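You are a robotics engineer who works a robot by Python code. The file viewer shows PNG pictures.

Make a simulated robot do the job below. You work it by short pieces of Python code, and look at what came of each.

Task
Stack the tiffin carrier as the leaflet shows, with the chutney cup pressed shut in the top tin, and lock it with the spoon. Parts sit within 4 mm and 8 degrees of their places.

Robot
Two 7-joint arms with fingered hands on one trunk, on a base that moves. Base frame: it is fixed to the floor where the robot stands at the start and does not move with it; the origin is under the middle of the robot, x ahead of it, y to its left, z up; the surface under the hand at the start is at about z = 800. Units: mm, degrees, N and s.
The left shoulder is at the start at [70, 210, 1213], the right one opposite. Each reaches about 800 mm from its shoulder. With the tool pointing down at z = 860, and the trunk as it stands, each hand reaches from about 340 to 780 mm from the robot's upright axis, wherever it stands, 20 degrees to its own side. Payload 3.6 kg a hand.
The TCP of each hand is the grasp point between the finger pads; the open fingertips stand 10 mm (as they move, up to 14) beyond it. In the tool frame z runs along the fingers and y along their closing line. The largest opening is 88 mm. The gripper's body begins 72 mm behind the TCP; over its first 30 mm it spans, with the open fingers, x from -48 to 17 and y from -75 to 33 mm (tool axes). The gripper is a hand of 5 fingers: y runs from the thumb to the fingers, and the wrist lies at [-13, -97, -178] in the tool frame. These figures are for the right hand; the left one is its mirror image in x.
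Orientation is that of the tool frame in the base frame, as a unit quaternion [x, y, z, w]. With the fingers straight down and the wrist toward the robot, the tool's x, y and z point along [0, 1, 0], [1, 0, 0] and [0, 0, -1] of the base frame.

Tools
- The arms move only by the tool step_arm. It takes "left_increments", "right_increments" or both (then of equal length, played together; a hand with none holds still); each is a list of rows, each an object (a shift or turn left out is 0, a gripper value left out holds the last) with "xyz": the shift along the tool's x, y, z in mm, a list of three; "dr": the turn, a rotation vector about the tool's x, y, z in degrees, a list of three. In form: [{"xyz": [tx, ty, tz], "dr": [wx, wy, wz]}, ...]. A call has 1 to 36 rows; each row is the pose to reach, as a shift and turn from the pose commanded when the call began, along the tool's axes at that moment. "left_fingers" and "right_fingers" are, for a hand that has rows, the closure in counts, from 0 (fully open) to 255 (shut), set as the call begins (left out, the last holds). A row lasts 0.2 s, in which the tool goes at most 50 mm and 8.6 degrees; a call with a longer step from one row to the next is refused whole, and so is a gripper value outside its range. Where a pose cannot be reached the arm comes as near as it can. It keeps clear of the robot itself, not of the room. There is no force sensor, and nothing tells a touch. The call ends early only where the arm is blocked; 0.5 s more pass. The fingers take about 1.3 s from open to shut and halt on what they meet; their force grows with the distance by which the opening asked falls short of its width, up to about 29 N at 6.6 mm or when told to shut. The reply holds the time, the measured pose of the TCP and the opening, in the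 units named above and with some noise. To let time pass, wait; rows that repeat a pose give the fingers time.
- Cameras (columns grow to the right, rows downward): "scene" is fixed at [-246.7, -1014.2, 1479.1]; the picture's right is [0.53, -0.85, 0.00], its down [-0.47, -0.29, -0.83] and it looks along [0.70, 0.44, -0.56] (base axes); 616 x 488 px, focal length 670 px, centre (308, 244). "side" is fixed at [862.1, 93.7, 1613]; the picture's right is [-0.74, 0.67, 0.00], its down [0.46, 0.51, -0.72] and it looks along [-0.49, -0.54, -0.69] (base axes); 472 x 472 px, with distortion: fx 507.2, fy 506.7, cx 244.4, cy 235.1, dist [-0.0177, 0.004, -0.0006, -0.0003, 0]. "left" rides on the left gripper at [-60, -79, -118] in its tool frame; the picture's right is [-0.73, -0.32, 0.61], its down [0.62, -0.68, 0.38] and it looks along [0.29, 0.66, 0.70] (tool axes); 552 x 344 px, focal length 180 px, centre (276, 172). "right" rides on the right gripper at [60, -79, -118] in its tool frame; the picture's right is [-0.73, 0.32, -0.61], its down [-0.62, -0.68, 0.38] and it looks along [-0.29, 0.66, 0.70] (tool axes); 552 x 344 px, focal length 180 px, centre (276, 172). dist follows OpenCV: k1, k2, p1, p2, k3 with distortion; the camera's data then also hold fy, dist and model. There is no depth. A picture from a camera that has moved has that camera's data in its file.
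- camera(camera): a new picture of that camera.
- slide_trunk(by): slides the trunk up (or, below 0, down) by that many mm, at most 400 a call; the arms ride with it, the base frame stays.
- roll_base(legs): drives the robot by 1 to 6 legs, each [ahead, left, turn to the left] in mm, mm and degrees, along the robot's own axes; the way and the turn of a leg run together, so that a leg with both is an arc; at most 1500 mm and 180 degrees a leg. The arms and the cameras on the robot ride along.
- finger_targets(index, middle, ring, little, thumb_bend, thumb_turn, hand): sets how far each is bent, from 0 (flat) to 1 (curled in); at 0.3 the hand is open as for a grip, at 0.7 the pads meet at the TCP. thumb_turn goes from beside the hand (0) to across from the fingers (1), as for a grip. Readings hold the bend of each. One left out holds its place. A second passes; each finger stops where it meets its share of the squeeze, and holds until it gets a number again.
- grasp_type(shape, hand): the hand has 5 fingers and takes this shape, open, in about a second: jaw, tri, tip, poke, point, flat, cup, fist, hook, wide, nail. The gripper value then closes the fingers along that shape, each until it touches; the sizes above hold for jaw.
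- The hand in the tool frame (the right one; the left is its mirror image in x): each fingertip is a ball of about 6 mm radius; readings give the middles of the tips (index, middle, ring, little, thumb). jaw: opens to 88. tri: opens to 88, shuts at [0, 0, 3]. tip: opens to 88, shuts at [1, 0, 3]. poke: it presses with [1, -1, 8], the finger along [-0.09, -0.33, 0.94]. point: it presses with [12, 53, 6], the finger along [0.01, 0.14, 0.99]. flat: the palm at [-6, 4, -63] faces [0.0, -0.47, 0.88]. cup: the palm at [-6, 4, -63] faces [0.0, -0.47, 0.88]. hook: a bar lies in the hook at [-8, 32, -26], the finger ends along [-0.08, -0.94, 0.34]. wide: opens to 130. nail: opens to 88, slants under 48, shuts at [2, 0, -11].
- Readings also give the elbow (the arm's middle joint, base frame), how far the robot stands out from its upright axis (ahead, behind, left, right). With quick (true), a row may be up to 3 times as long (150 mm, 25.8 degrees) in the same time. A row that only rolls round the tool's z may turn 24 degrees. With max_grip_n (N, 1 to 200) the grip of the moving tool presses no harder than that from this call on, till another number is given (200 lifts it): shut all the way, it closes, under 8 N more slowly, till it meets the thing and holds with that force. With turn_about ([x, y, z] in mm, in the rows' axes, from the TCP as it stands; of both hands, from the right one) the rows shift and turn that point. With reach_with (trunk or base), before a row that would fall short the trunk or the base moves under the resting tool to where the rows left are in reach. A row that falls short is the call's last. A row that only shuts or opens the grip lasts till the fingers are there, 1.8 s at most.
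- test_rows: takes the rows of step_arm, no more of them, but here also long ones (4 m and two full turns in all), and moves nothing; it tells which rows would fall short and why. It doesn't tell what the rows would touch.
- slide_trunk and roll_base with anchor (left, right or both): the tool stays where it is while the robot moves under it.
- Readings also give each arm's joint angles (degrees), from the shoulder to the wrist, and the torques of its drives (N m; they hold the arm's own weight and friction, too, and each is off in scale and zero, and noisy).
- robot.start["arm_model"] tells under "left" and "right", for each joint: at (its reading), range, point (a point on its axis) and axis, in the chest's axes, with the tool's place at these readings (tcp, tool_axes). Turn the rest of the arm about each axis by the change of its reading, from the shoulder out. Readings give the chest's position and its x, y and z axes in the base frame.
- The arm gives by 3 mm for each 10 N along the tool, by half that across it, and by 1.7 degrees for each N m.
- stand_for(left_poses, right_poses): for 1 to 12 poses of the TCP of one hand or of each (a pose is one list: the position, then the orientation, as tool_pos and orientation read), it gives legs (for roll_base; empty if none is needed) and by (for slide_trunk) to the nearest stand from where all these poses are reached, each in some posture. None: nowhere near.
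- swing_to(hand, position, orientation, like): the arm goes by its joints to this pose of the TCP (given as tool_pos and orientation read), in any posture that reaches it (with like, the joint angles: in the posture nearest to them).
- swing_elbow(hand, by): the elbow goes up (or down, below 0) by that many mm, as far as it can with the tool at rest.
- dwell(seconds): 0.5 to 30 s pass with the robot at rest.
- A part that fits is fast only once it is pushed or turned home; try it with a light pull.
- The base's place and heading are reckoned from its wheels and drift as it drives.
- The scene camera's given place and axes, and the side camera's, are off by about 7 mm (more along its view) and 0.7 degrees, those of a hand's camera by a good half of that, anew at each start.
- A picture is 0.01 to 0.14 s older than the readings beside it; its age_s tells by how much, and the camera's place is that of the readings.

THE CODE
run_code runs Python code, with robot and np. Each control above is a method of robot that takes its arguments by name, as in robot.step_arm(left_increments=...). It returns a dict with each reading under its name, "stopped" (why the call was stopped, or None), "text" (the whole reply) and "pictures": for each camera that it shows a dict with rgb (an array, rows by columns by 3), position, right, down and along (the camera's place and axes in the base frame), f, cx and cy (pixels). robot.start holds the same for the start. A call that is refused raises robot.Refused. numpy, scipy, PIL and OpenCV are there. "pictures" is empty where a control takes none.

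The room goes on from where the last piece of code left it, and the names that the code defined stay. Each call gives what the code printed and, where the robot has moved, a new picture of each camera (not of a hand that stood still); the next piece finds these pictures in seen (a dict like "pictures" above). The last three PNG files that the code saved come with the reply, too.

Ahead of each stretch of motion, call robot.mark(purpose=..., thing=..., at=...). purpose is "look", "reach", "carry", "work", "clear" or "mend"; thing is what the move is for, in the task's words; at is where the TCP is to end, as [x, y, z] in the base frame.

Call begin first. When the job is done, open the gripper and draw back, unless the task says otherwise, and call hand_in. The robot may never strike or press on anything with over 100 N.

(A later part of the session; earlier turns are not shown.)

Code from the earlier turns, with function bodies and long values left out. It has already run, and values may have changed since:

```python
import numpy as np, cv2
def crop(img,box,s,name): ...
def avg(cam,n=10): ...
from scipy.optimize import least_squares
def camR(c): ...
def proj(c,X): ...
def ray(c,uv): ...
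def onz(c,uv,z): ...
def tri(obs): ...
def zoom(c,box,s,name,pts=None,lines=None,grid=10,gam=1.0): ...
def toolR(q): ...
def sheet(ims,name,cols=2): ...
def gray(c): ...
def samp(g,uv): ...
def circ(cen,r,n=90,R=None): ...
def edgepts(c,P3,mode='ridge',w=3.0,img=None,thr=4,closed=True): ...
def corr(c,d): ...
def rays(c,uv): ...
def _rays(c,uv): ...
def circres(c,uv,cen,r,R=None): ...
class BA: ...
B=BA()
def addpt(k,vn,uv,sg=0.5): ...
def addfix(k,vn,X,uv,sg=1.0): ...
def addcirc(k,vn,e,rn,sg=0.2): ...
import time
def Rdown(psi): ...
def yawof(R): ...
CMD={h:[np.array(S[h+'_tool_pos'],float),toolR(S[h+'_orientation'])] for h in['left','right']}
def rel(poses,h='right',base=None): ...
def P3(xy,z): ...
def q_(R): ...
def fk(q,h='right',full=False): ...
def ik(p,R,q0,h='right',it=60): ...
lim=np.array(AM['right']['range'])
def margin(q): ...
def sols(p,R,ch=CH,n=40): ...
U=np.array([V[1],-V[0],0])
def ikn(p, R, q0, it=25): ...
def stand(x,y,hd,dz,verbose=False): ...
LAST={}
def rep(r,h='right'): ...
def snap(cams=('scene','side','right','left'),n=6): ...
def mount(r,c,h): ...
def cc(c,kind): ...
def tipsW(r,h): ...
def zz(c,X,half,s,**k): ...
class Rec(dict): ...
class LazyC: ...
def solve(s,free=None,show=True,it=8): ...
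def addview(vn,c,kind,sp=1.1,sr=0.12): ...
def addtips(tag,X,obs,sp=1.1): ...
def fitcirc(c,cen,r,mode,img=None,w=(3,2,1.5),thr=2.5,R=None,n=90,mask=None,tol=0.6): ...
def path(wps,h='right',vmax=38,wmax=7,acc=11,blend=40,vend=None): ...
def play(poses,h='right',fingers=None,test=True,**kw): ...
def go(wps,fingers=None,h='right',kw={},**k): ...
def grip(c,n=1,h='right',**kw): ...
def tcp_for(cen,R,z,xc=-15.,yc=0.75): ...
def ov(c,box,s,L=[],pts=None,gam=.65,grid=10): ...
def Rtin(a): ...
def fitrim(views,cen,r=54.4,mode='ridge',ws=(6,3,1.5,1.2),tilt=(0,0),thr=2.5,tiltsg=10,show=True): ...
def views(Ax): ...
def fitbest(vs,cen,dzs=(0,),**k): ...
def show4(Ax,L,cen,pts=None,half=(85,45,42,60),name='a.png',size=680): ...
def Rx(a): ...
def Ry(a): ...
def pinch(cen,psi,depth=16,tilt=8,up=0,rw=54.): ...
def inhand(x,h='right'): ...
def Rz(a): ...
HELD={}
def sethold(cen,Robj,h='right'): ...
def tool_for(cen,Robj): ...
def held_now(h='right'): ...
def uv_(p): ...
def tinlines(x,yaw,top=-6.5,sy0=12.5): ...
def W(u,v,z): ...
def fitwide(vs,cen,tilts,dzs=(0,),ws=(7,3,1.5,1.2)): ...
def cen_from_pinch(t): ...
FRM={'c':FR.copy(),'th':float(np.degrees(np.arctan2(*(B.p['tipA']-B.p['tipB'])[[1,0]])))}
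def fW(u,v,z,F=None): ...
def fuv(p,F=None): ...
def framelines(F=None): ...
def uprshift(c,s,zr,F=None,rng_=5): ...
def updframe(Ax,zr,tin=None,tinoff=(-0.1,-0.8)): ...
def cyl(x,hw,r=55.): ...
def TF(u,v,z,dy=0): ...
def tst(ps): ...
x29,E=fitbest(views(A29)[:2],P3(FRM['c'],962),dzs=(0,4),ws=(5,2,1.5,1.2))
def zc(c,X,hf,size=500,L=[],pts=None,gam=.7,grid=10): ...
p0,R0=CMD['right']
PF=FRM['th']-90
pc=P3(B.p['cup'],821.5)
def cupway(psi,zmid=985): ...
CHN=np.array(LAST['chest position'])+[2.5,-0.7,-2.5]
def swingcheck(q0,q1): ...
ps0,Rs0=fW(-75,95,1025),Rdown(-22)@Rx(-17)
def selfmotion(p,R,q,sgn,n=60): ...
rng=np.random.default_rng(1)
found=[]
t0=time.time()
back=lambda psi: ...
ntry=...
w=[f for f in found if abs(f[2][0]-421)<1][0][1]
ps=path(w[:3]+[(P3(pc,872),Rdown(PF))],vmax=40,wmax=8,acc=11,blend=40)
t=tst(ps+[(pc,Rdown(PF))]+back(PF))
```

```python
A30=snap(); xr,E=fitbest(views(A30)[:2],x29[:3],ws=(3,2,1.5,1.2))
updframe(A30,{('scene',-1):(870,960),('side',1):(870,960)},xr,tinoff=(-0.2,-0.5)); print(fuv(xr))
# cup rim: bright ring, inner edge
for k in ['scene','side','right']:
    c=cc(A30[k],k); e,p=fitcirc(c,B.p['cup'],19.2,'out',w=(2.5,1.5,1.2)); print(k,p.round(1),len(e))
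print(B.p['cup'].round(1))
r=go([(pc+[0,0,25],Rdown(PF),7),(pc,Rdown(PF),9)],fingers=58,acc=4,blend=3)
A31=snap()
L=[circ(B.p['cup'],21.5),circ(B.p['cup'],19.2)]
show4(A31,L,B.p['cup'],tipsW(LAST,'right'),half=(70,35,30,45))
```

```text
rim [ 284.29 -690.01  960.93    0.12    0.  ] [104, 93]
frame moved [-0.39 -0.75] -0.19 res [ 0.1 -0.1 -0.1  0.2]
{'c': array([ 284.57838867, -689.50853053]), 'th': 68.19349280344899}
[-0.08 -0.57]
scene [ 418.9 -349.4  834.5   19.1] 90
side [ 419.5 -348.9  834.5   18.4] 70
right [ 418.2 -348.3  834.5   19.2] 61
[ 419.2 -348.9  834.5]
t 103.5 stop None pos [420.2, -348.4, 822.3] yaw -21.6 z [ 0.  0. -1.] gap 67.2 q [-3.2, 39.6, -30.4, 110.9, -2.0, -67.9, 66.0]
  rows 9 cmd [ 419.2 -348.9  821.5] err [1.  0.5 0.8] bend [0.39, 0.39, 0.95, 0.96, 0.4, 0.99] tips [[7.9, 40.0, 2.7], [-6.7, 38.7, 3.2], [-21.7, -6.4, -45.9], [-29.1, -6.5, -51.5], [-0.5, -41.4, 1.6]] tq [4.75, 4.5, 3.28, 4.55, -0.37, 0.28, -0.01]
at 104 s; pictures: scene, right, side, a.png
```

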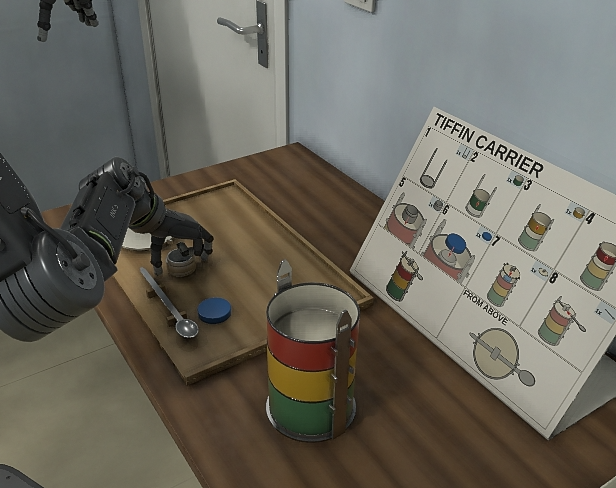

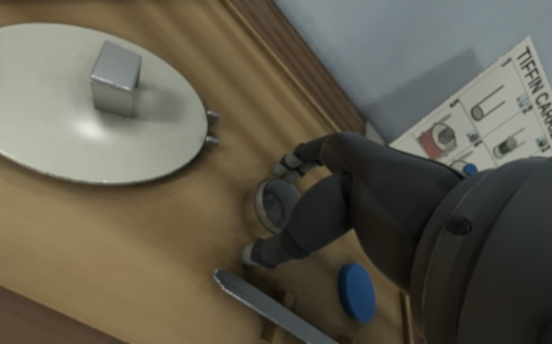

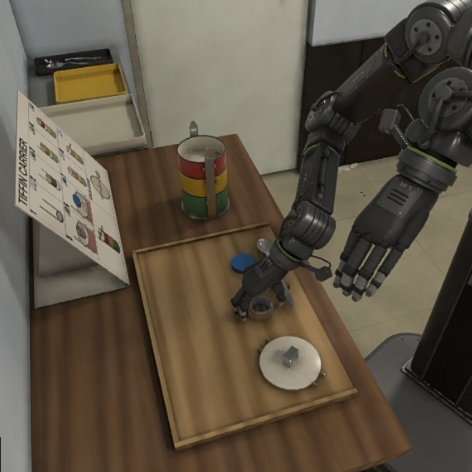

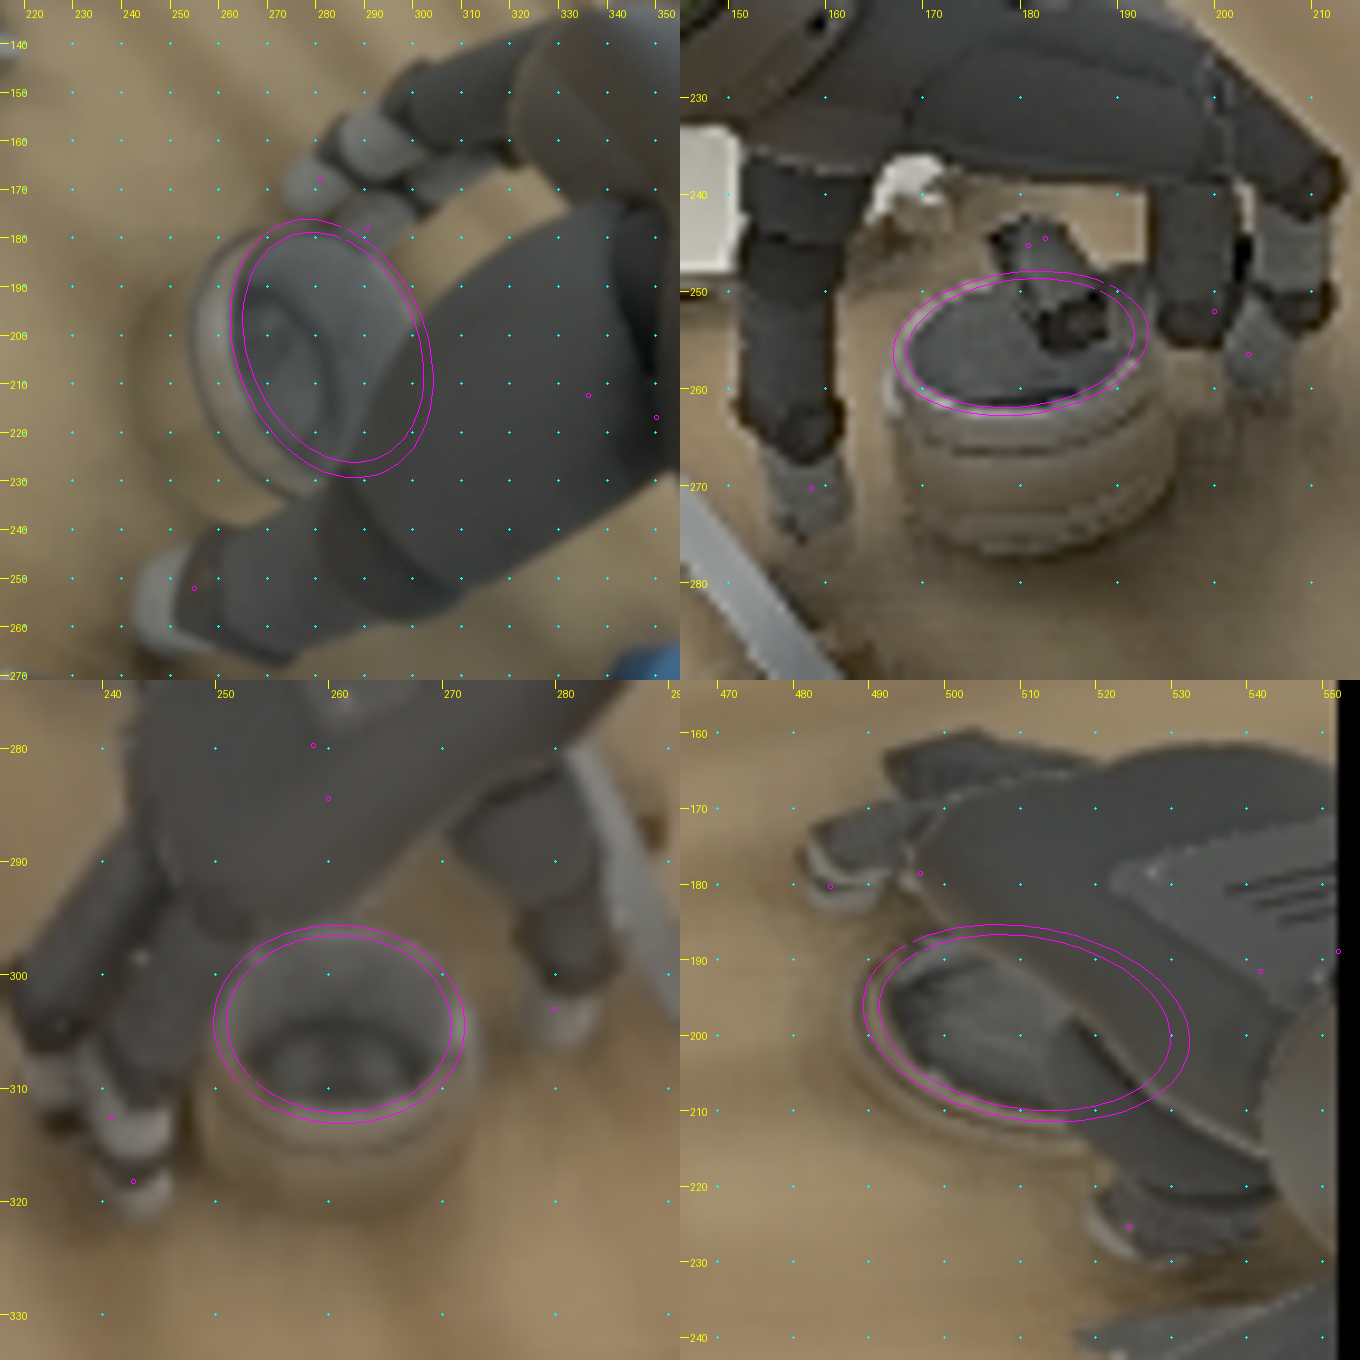

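```python
r=grip(255,1,max_grip_n=12)
A32=snap()
def fitring(vs,cen,r,mode,ws=(3,1.5,1.2),tilt=(0,0),tiltsg=10,imgf=None,thr=2.5,n=90,show=True,masks=None):
    x=np.r_[cen,tilt].astype(float)
    for w in ws:
        E=[edgepts(c,circ(x[:3],r,n,Rtin(x[3:])),mode,w=w,thr=thr,img=None if imgf is None else imgf(c)) for c in vs]
        f=least_squares(lambda x:np.concatenate([circres(c,e,x[:3],r,Rtin(x[3:])) for c,e in zip(vs,E) if len(e)>1]+[(x[3:]-np.array(tilt))/tiltsg]),x,loss='cauchy',f_scale=0.35); x=f.x
    E=[e[np.abs(circres(c,e,x[:3],r,Rtin(x[3:])))<0.7] if len(e)>1 else e for c,e in zip(vs,E)]
    if show: print('ring',x.round(2),[len(e) for e in E])
    return x,E
xc,E=fitring(views(A32)[:2],B.p['cup'],19.0,'out'); inhand(xc)
show4(A32,[circ(xc[:3],21.5,90,Rtin(xc[3:])),circ(xc[:3],19,90,Rtin(xc[3:]))],xc[:3],tipsW(LAST,'right'),half=(70,35,30,45))
```

```text
t 105.2 stop None pos [420.2, -348.5, 822.3] yaw -21.6 z [ 0.  0. -1.] gap 40.5 q [-3.2, 39.6, -30.4, 110.9, -2.0, -67.9, 66.0]
  rows 1 cmd [ 419.2 -348.9  821.5] err [1.  0.4 0.8] bend [0.51, 0.52, 0.97, 0.98, 0.52, 1.0] tips [[6.7, 25.3, 3.4], [-7.4, 26.1, 2.7], [-20.7, -5.9, -49.9], [-30.7, -6.7, -53.6], [-0.3, -26.6, 2.3]] tq [4.43, 4.71, 3.22, 4.8, -0.37, 0.23, -0.01]
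ring [ 420.38 -348.33  833.73    0.57    1.4 ] [74, 68]
tin centre in tool [  0.9   0.9 -12.2] tilt about tool x,y [1.5 0.  0. ]
at 105 s; pictures: scene, right, side, a.png
```

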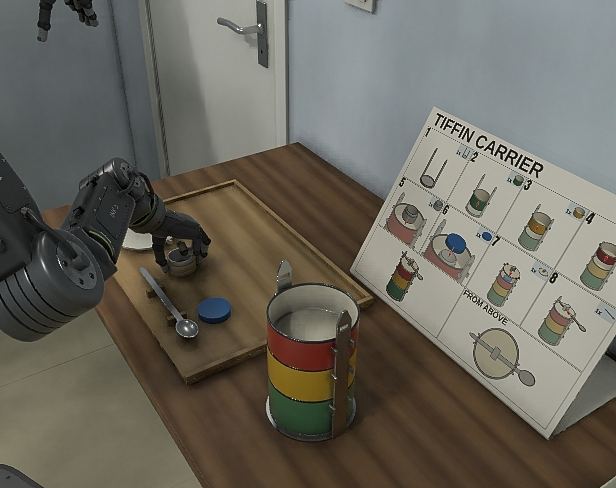

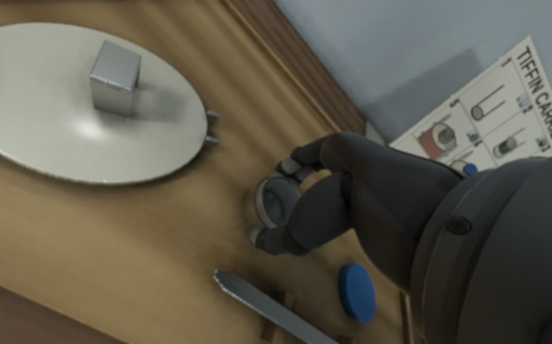

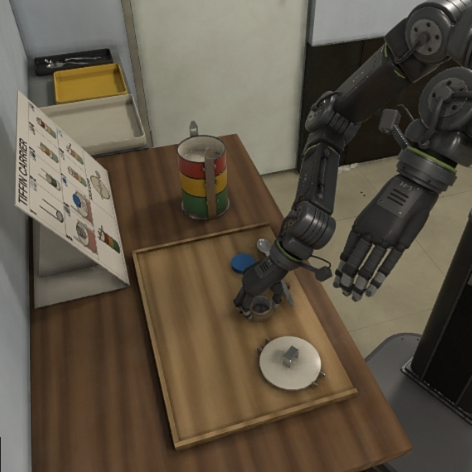

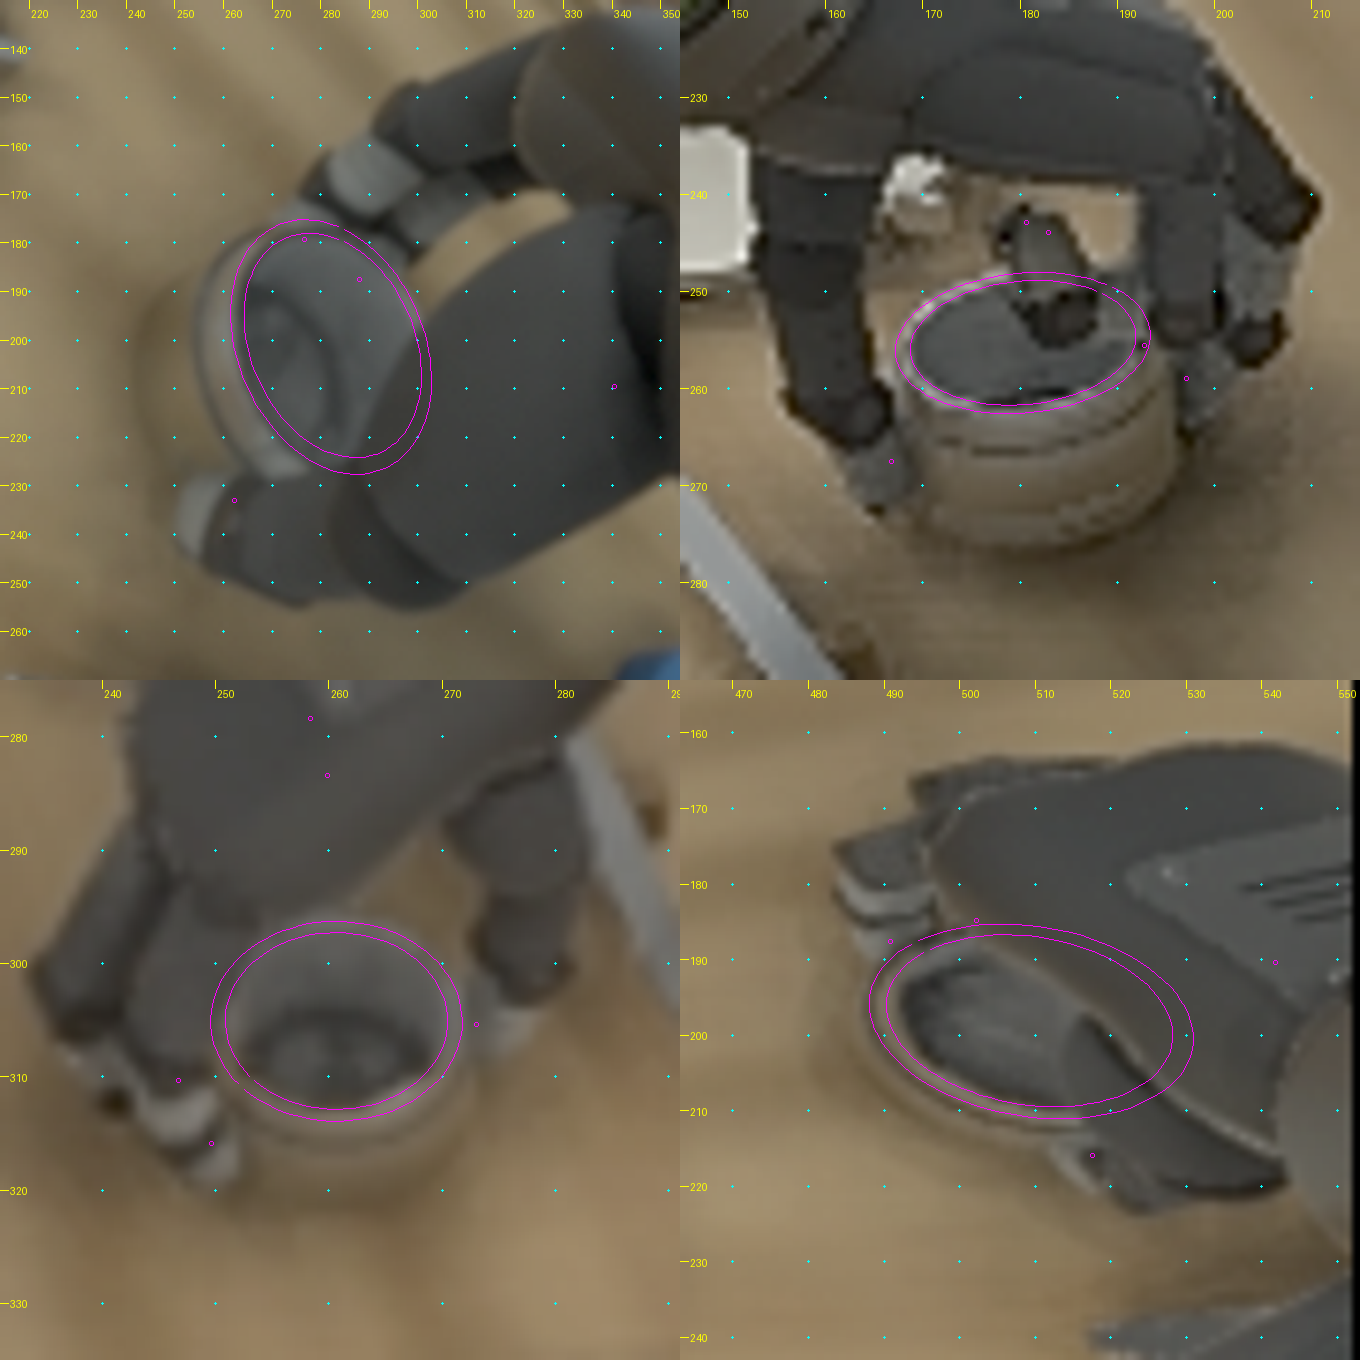

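```python
PF=FRM['th']-90; Rv=Rdown(PF)
sethold(xc[:3],np.eye(3)); HELD['R']=Rv.T@np.eye(3)
def cupat(z,xy=None): return tool_for(P3(xr[:2] if xy is None else xy,z),np.eye(3))
robot.mark(purpose='carry',thing='chutney cup',at=cupat(949)[0].round(1).tolist())
wps=[(P3(pc,905),Rv),(fW(-3,135,1045),Rv),cupat(1052),cupat(992)+(14,)]
ps=path(wps,vmax=36,acc=9,blend=50)
print([np.r_[fuv(p),p[2]].round().tolist() for p,R in ps])
t=tst(ps+[cupat(945),cupat(1050),(P3(B.p['cap'],900),Rv),(P3(B.p['cap'],815),Rv)]); print(t)
if t.startswith('every'):
    r=play(ps)
    A33=snap(); xc,E=fitring(views(A33)[:2],held_now()[0],19.0,'out'); inhand(xc); print(fuv(xc))
    show4(A33,[circ(xc[:3],21.5,90,Rtin(xc[3:])),circ(xc[:3],19,90,Rtin(xc[3:])),circ(xr[:3],54.4)]+framelines(),xc[:3]-[0,0,10],tipsW(LAST,'right'),half=(90,62,36,45))
```

```text
[[-2.0, 366.0, 826.0], [-2.0, 366.0, 839.0], [-2.0, 366.0, 861.0], [-2.0, 362.0, 892.0], [-2.0, 341.0, 920.0], [-2.0, 311.0, 939.0], [-2.0, 280.0, 957.0], [-2.0, 250.0, 975.0], [-2.0, 219.0, 994.0], [-3.0, 189.0, 1012.0], [-3.0, 158.0, 1030.0], [-3.0, 124.0, 1040.0], [-2.0, 88.0, 1043.0], [-2.0, 53.0, 1042.0], [-1.0, 20.0, 1040.0], [-1.0, 1.0, 1026.0], [-1.0, -1.0, 1010.0], [-1.0, -1.0, 997.0], [-1.0, -1.0, 984.0], [-1.0, -1.0, 980.0]]
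every row is in reach
t 109.6 stop None pos [283.4, -692.1, 979.9] yaw -21.6 z [ 0.  0. -1.] gap 38.4 q [-45.7, 42.5, 56.1, 105.8, 61.5, -60.5, -2.8]
  rows 20 cmd [ 283.2 -690.5  979.8] err [ 0.2 -1.6  0.1] bend [0.52, 0.52, 1.0, 1.0, 0.52, 1.0] tips [[6.7, 25.3, 3.4], [-7.4, 26.1, 2.7], [-21.4, -5.4, -53.8], [-29.7, -6.5, -58.9], [0.1, -27.7, 3.5]] tq [-0.61, 7.84, 5.3, 3.15, 0.02, 0.6, -0.03]
ring [ 283.32 -691.69  991.39    2.35    0.51] [68, 86]
tin centre in tool [ -1.    0.6 -11.6] tilt about tool x,y [1.3 2.  0. ]
[-0.36 -2.49]
at 110 s; pictures: scene, right, side, a.png
```

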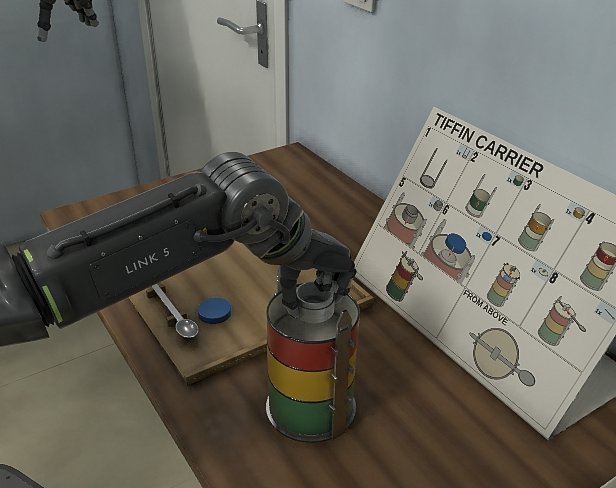

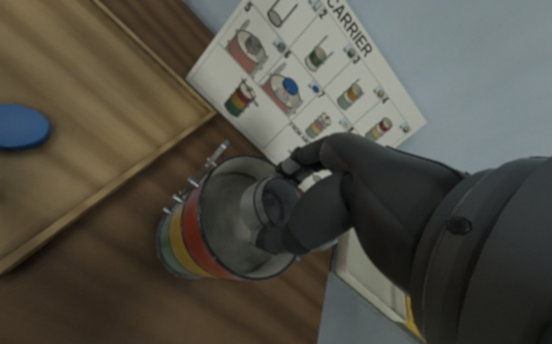

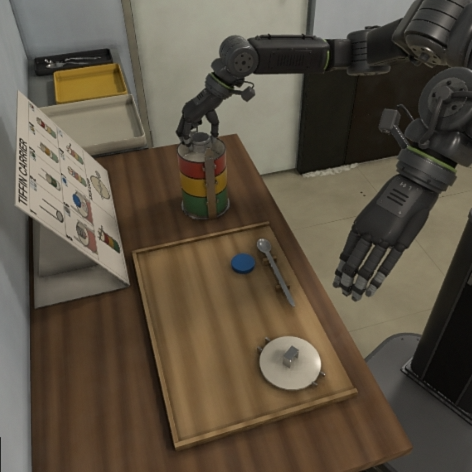

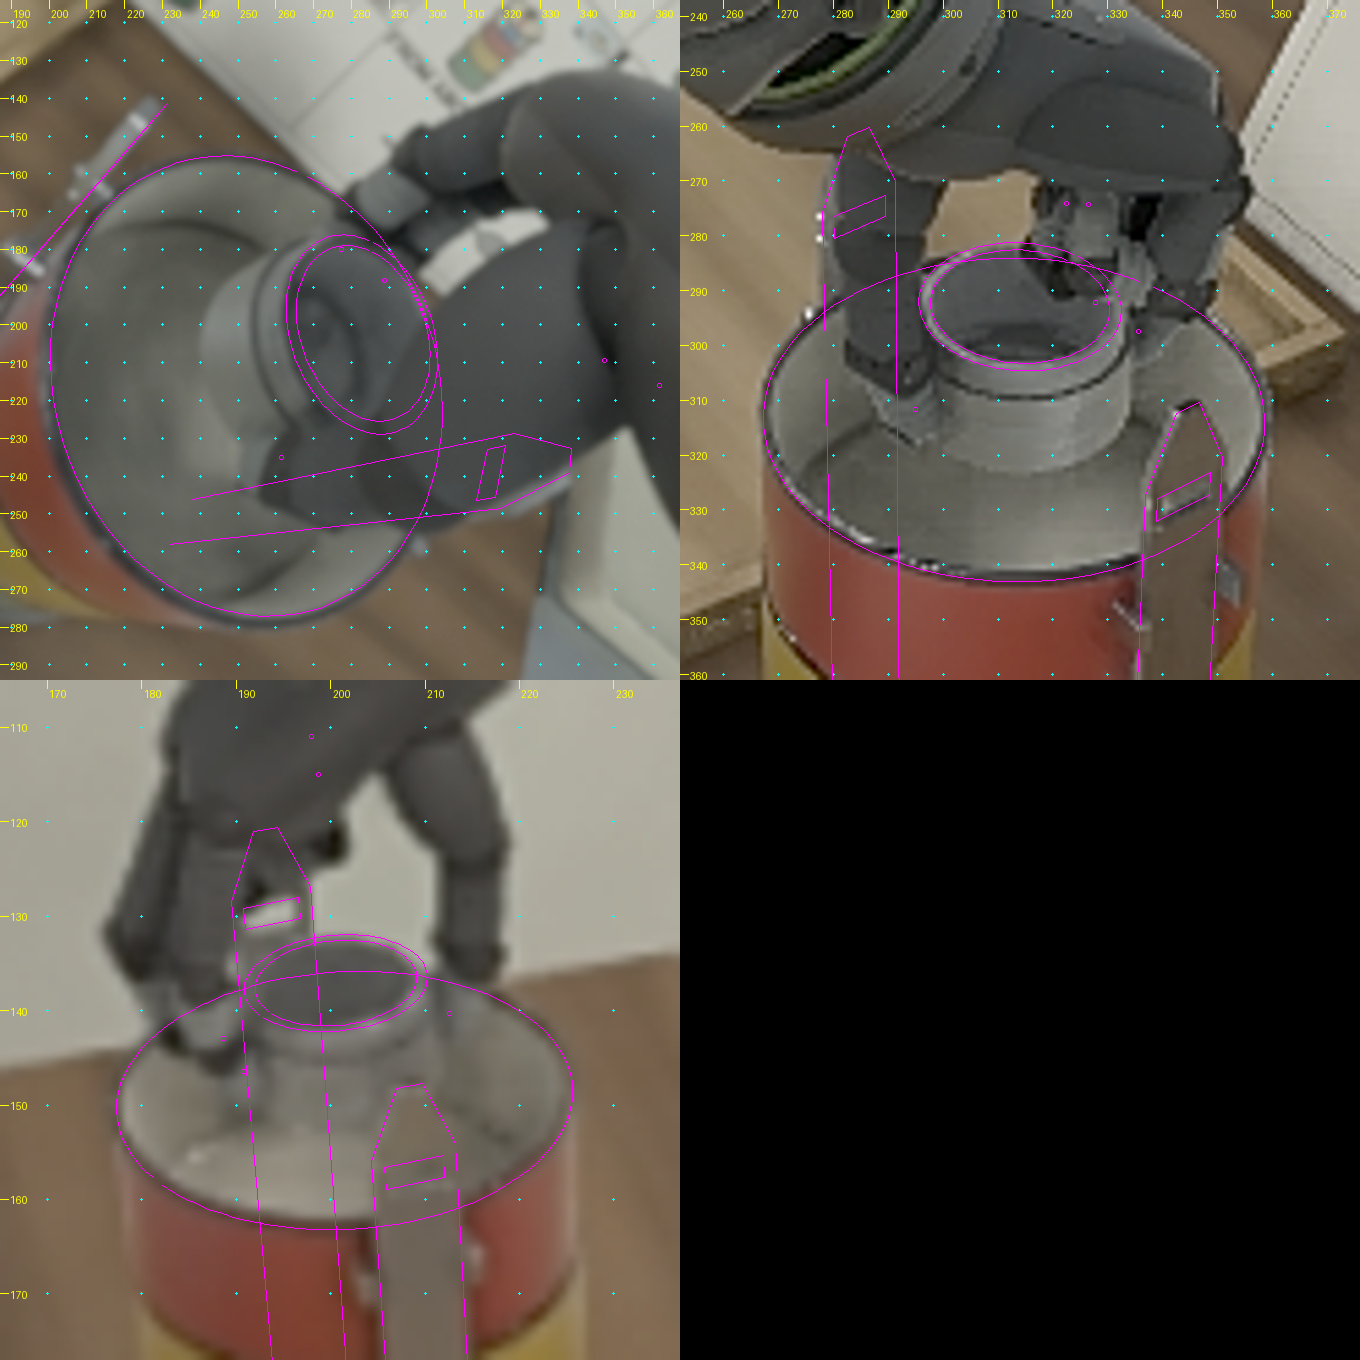

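```python
sc=cc(A33['scene'],'scene')
def zfor(c,uv,cen,r,zs):
    rr=np.array([np.linalg.norm(onz(c,uv,z)[:2]-cen[:2]) for z in zs]); return zs[np.argmin(abs(rr-r))]
zb=zfor(sc,(315,323.2),xc,22,np.arange(950,980,.2)); print('cup bottom',zb,'height',xc[2]-zb)
sc=cc(A30['scene'],'scene'); g=gray(sc)
print(np.round(g[303:316,312]))
for z in(918,920,922,924): print(z,proj(sc,circ(P3(xr,z),52.5,360))[:,1].min().round(1))
sethold(xc[:3],np.eye(3))
r=go([cupat(975)+(10,),cupat(953)+(7,)],acc=4,blend=5)
A34=snap(); xc,E=fitring(views(A34)[:2],held_now()[0],19.0,'out'); inhand(xc); print(fuv(xc))
```

```text
cup bottom 963.8000000000031 height 27.58864173027098
[ 92.  90.  91.  84.  91. 100.  80.  83.  91.  91.  94.  93.  98.]
918 311.4
920 310.2
922 309.0
924 307.8
t 111.4 stop None pos [284.3, -688.6, 941.6] yaw -21.6 z [ 0.  0. -1.] gap 38.4 q [-43.5, 40.9, 50.4, 102.3, 59.2, -55.7, -4.5]
  rows 7 cmd [ 284.1 -688.9  941.4] err [0.2 0.3 0.2] bend [0.52, 0.52, 1.0, 1.0, 0.52, 1.0] tips [[6.7, 25.3, 3.4], [-8.4, 25.1, 2.4], [-21.4, -5.4, -53.8], [-29.7, -6.5, -58.9], [0.1, -27.7, 3.5]] tq [-0.56, 7.89, 5.17, 3.22, 0.08, 0.59, -0.05]
ring [ 284.23 -689.6   952.46    2.65    0.73] [74, 58]
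tin centre in tool [ -0.7   0.4 -11.1] tilt about tool x,y [1.7 2.2 0. ]
[-0.29 -0.21]
at 111 s; pictures: scene, right, side
```

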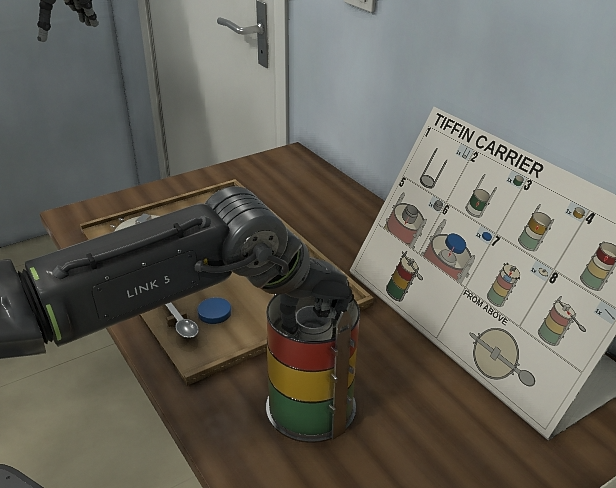

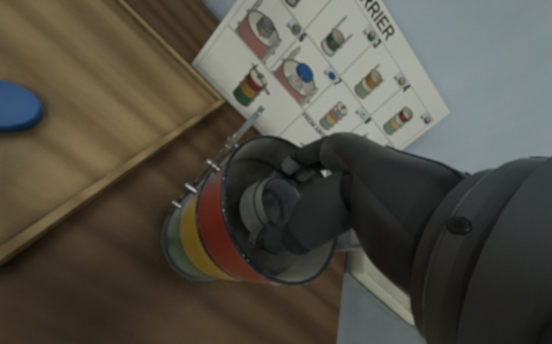

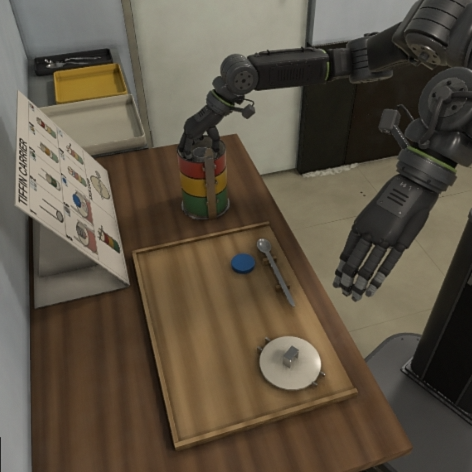

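```python
r=go([(CMD['right'][0]+[0,0,-5.2],Rv)],vmax=2.5,acc=2)
A35=snap(); xc,E=fitring(views(A35)[:2],held_now()[0],19.0,'out'); inhand(xc); print(fuv(xc))
```

```text
t 112.3 stop None pos [283.8, -688.6, 938.7] yaw -21.6 z [ 0.003 -0.001 -1.   ] gap 38.4 q [-43.1, 40.8, 49.9, 102.0, 59.0, -55.1, -4.7]
  rows 4 cmd [ 284.1 -688.9  936.2] err [-0.3  0.3  2.5] bend [0.52, 0.52, 1.0, 1.0, 0.52, 1.0] tips [[6.7, 25.3, 3.4], [-8.4, 25.1, 2.4], [-21.4, -5.4, -53.8], [-29.7, -6.5, -58.9], [0.1, -27.7, 3.5]] tq [-0.73, 7.55, 4.29, 2.86, 0.04, 0.38, -0.05]
ring [ 284.77 -689.19  949.28    3.2     2.12] [77, 47]
tin centre in tool [ -0.1   0.7 -13.1] tilt about tool x,y [3.2 2.2 0. ]
[0.06 0.37]
at 112 s; pictures: scene, right, side
```

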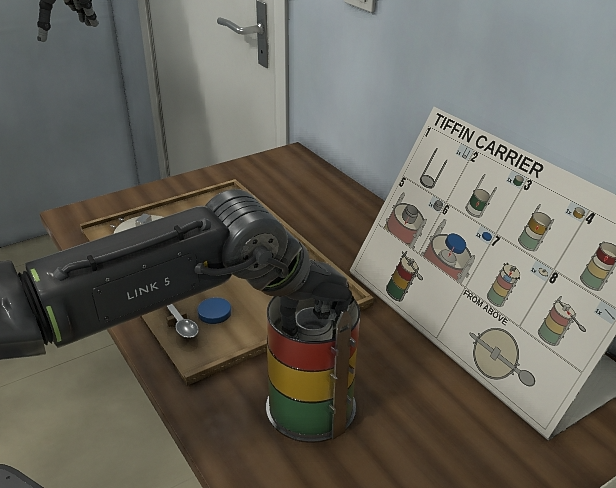

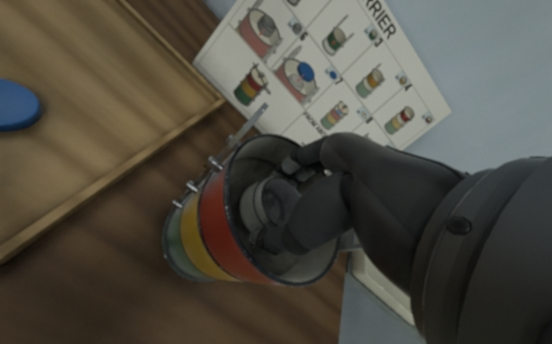

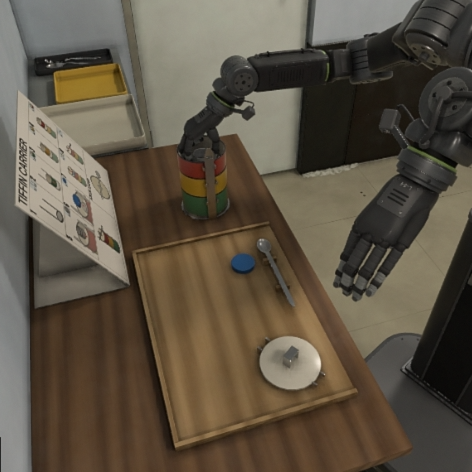

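```python
C=B.C
RS={}
for n,o in {'rest1_far':[('scene',(186.3,313.2)),('side',(263.5,259.5))],'rest1_near':[('scene',(167.8,318.5)),('side',(276.3,257))],'rest2_far':[('scene',(164.5,285.5)),('side',(276.2,286.5))],'rest2_near':[('scene',(147,290.5)),('side',(289.7,284.5))]}.items():
    RS[n],e=tri([(C[c],uv) for c,uv in o]); print(n,RS[n].round(1),uv_(RS[n]),e)
for k in['cap','bowl','sptip','cup']: print(k,B.p[k].round(1),uv_(B.p[k]))
cap=B.p['cap']
for psi in(-60,-22,10,25,40):
    th=cap[:2]-40*Rdown(psi)[:2,1]; print(psi,uv_(th),'to rest',np.linalg.norm(th-RS['rest1_far'][:2]).round(),'to bowl',np.linalg.norm(th-B.p['bowl'][:2]).round())
p0,R0=CMD['right']
for psi in(25,35):
    Rp=Rdown(psi); pcap=P3(cap,817.3)
    w=[(P3(p0,1040),R0),(fW(5,120,1035),Rdown(PF*0.55+psi*0.45)),(P3(cap,890),Rp),(P3(cap,845),Rp)]
    ps=path(w,vmax=36,acc=10,blend=40); print(psi,len(ps),[np.r_[fuv(p),p[2]].round().tolist() for p,R in ps])
    print(tst(ps+[(pcap,Rp),(P3(cap,950),Rp),(fW(0,120,1040),Rdown(10)),(fW(0,0,1040),Rdown(5)),(fW(0,0,940),Rdown(5))]))
```

```text
rest1_far [ 323.2 -442.5  819.6] [-69.21 238.03] [array([-0.2,  0. ]), array([-0.2,  0. ])]
rest1_near [ 298.2 -428.4  820.6] [-97.81 240.42] [array([-0.1,  0. ]), array([-0.1,  0. ])]
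rest2_far [ 356.6 -369.3  820.3] [-69.26 318.5 ] [array([ 0.1, -0. ]), array([0., 0.])]
rest2_near [ 332.2 -354.7  820. ] [-97.51 321.67] [array([ 0.1, -0. ]), array([0., 0.])]
cap [ 358.5 -467.6  817.7] [-26.71 229.83]
bowl [ 295.2 -469.1  822.9] [-83.61 202.15]
sptip [ 369.5 -307.1  824.3] [-83.36 380.38]
cup [ 419.2 -348.9  834.5] [-20.77 363.09]
-60 [-59.29 253.03] to rest 18.0 to bowl 56.0
-22 [-66.67 228.05] to rest 10.0 to bowl 31.0
10 [-59.65 207.15] to rest 32.0 to bowl 24.0
25 [-52.66 199.39] to rest 42.0 to bowl 31.0
40 [-43.9  193.72] to rest 51.0 to bowl 41.0
25 16 [[-1.0, 0.0, 941.0], [-1.0, 0.0, 955.0], [-1.0, 0.0, 979.0], [-1.0, 1.0, 1012.0], [0.0, 23.0, 1037.0], [2.0, 58.0, 1038.0], [4.0, 93.0, 1035.0], [3.0, 125.0, 1022.0], [0.0, 149.0, 997.0], [-3.0, 171.0, 970.0], [-7.0, 192.0, 942.0], [-11.0, 214.0, 915.0], [-13.0, 231.0, 887.0], [-14.0, 233.0, 864.0], [-14.0, 233.0, 850.0], [-14.0, 233.0, 845.0]]
every row is in reach
35 16 [[-1.0, 0.0, 941.0], [-1.0, 0.0, 956.0], [-1.0, 0.0, 981.0], [-1.0, 2.0, 1014.0], [1.0, 25.0, 1038.0], [2.0, 58.0, 1038.0], [4.0, 90.0, 1036.0], [3.0, 121.0, 1025.0], [1.0, 146.0, 1001.0], [-3.0, 168.0, 973.0], [-7.0, 190.0, 945.0], [-10.0, 212.0, 917.0], [-13.0, 230.0, 889.0], [-14.0, 233.0, 865.0], [-14.0, 233.0, 850.0], [-14.0, 233.0, 845.0]]
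every row is in reach
at 112 s; pictures: scene, side
```

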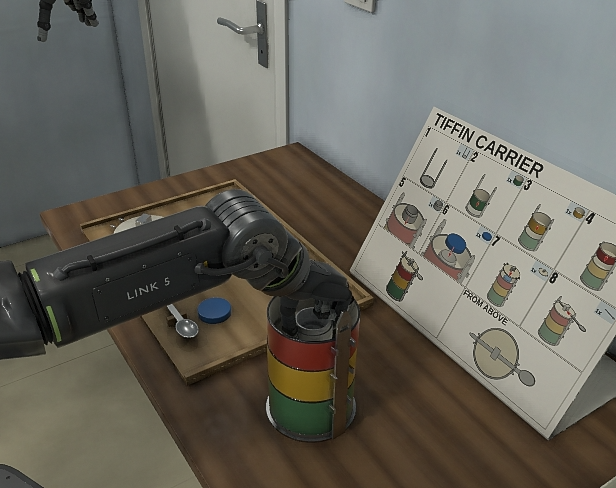

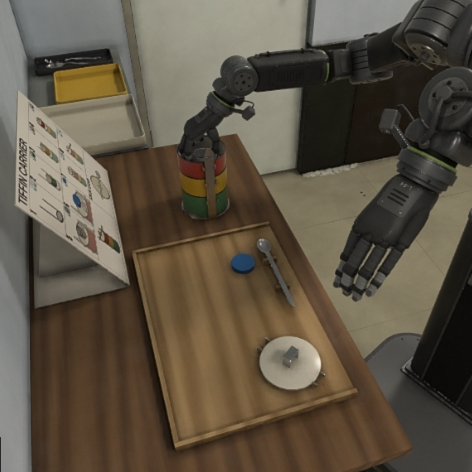

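```python
robot.mark(purpose='clear',thing='chutney cup',at=P3(p0,1040).round(1).tolist())
r=play([(p0+[0,0,1.5],R0)]*2,fingers=75,test=False)
PSC=28; Rp=Rdown(PSC); pcap=P3(cap,817.5)
robot.mark(purpose='reach',thing='cup cap',at=pcap.round(1).tolist())
w=[(P3(p0,975),R0,14),(P3(p0,1040),R0),(fW(5,120,1037),Rdown(PF*0.55+PSC*0.45)),(P3(cap,890),Rp),(P3(cap,832),Rp)]
r=go(w,vmax=36,acc=10,blend=40)
A36=snap(); xcup,E=fitring(views(A36)[:2],P3(xr,948),19.0,'out'); print(fuv(xcup))
blue=lambda c:c['f32'][:,:,2]-c['f32'][:,:,0]
for k in['scene','side','right']:
    c=cc(A36[k],k)
L=[circ(cap,25.8),circ(cap-[0,0,10.5],25.8)]
show4(A36,L,cap,tipsW(LAST,'right'),half=(70,35,30,45))
```

```text
t 113.3 stop None pos [282.5, -687.6, 937.6] yaw -21.76 z [ 0.  0. -1.] gap 59.9 q [-43.4, 40.6, 50.0, 102.2, 59.0, -55.2, -4.7]
  rows 2 cmd [ 284.1 -688.9  937.7] err [-1.6  1.3 -0.1] bend [0.43, 0.44, 1.0, 1.0, 0.44, 0.99] tips [[8.3, 34.9, 4.0], [-8.9, 34.1, 3.8], [-20.7, -4.3, -51.7], [-30.6, -6.0, -56.4], [0.0, -35.9, 3.0]] tq [-0.51, 8.86, 5.59, 3.78, 0.02, 1.05, -0.04]
t 117.3 stop None pos [358.7, -466.7, 833.4] yaw 27.64 z [-0.002  0.004 -1.   ] gap 65.6 q [-29.0, 48.7, 6.9, 103.9, 66.5, -42.0, -32.1]
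  rows 17 cmd [ 358.5 -467.6  832. ] err [0.2 0.9 1.4] bend [0.41, 0.42, 0.95, 0.96, 0.4, 0.99] tips [[6.3, 37.6, 3.9], [-7.3, 36.8, 3.3], [-21.0, -6.0, -47.4], [-29.9, -7.3, -52.3], [-0.1, -37.9, 3.1]] tq [1.4, 7.54, 4.37, 4.18, 0.16, 0.48, 0.0]
ring [ 289.64 -691.16  949.36    0.8    -1.27] [85, 58]
[5.31 0.35]
at 117 s; pictures: scene, right, side, a.png
```

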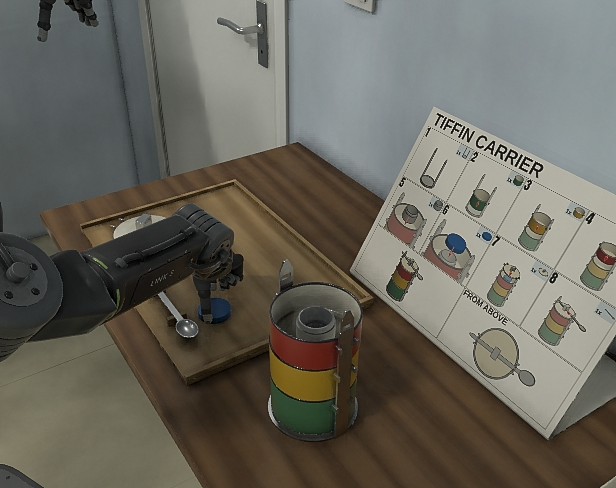

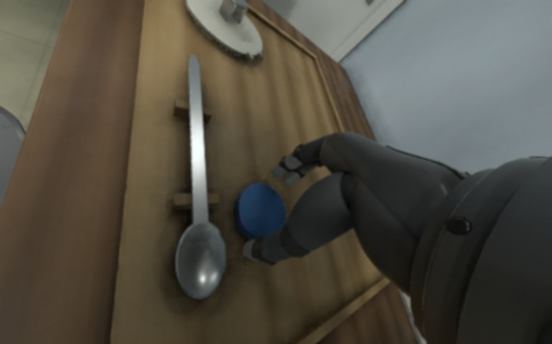

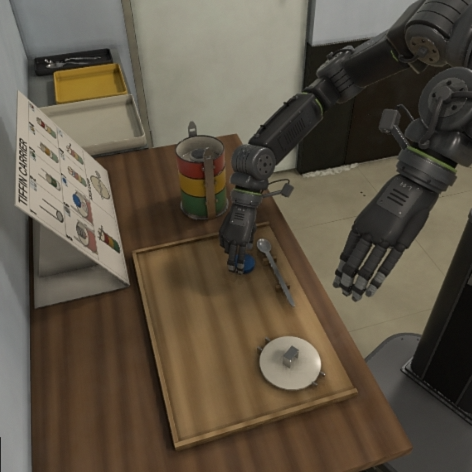

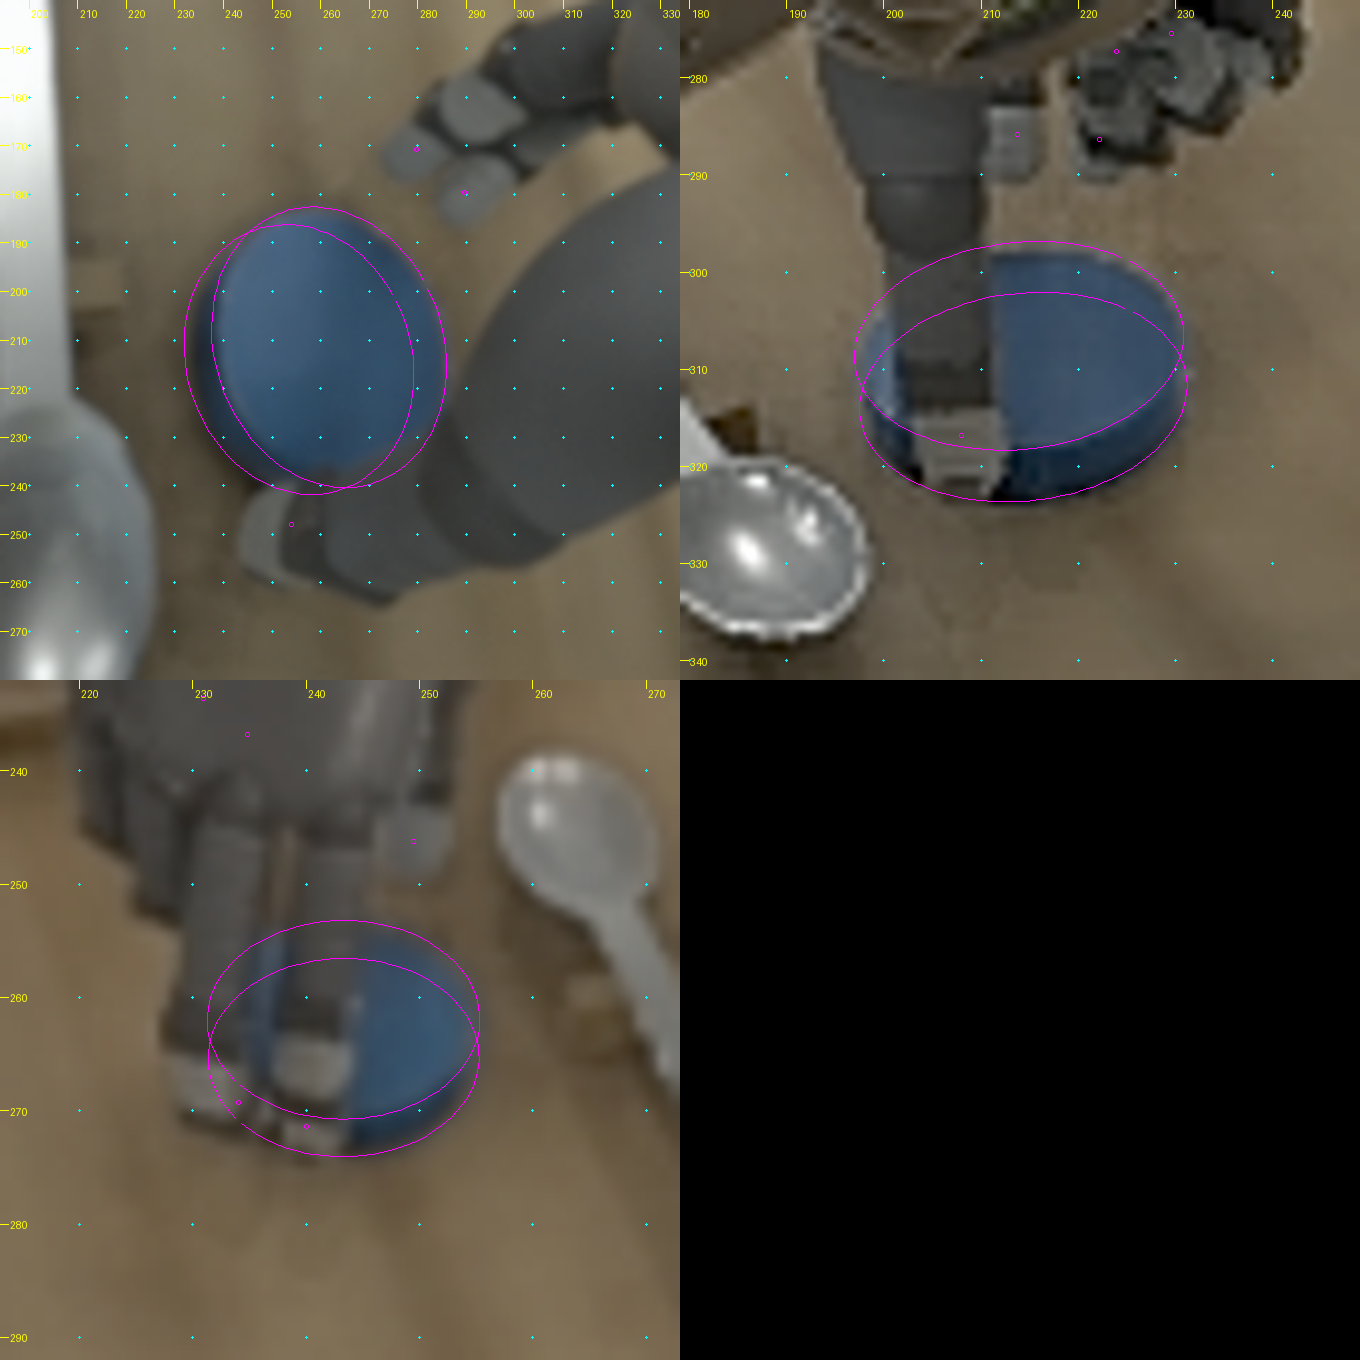

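```python
A37=snap()
xr2,E=fitbest(views(A37)[:2],xr[:3]+4*U,dzs=(0,3),ws=(5,2,1.5,1.2)); print(fuv(xr2))
xcup,E=fitring(views(A37)[:2],xcup[:3],19.0,'out'); print(fuv(xcup))
L=framelines()+[circ(xr[:3],54.4),circ(fW(0,0,801),59)]
sheet([ov(cc(A30['scene'],'scene'),(255,250,375,450),5,L),ov(cc(A37['scene'],'scene'),(255,250,375,450),5,L)],'a.png')
sheet([ov(cc(A30['side'],'side'),(170,112,240,228),9,L),ov(cc(A37['side'],'side'),(170,112,240,228),9,L)],'b.png')
```

```text
rim [ 287.18 -692.44  960.82    0.02   -0.24] [100, 91]
[ 3.51 -1.76]
ring [ 289.62 -691.17  949.39    0.81   -1.24] [85, 58]
[5.29 0.33]
at 117 s; pictures: a.png, b.png
```

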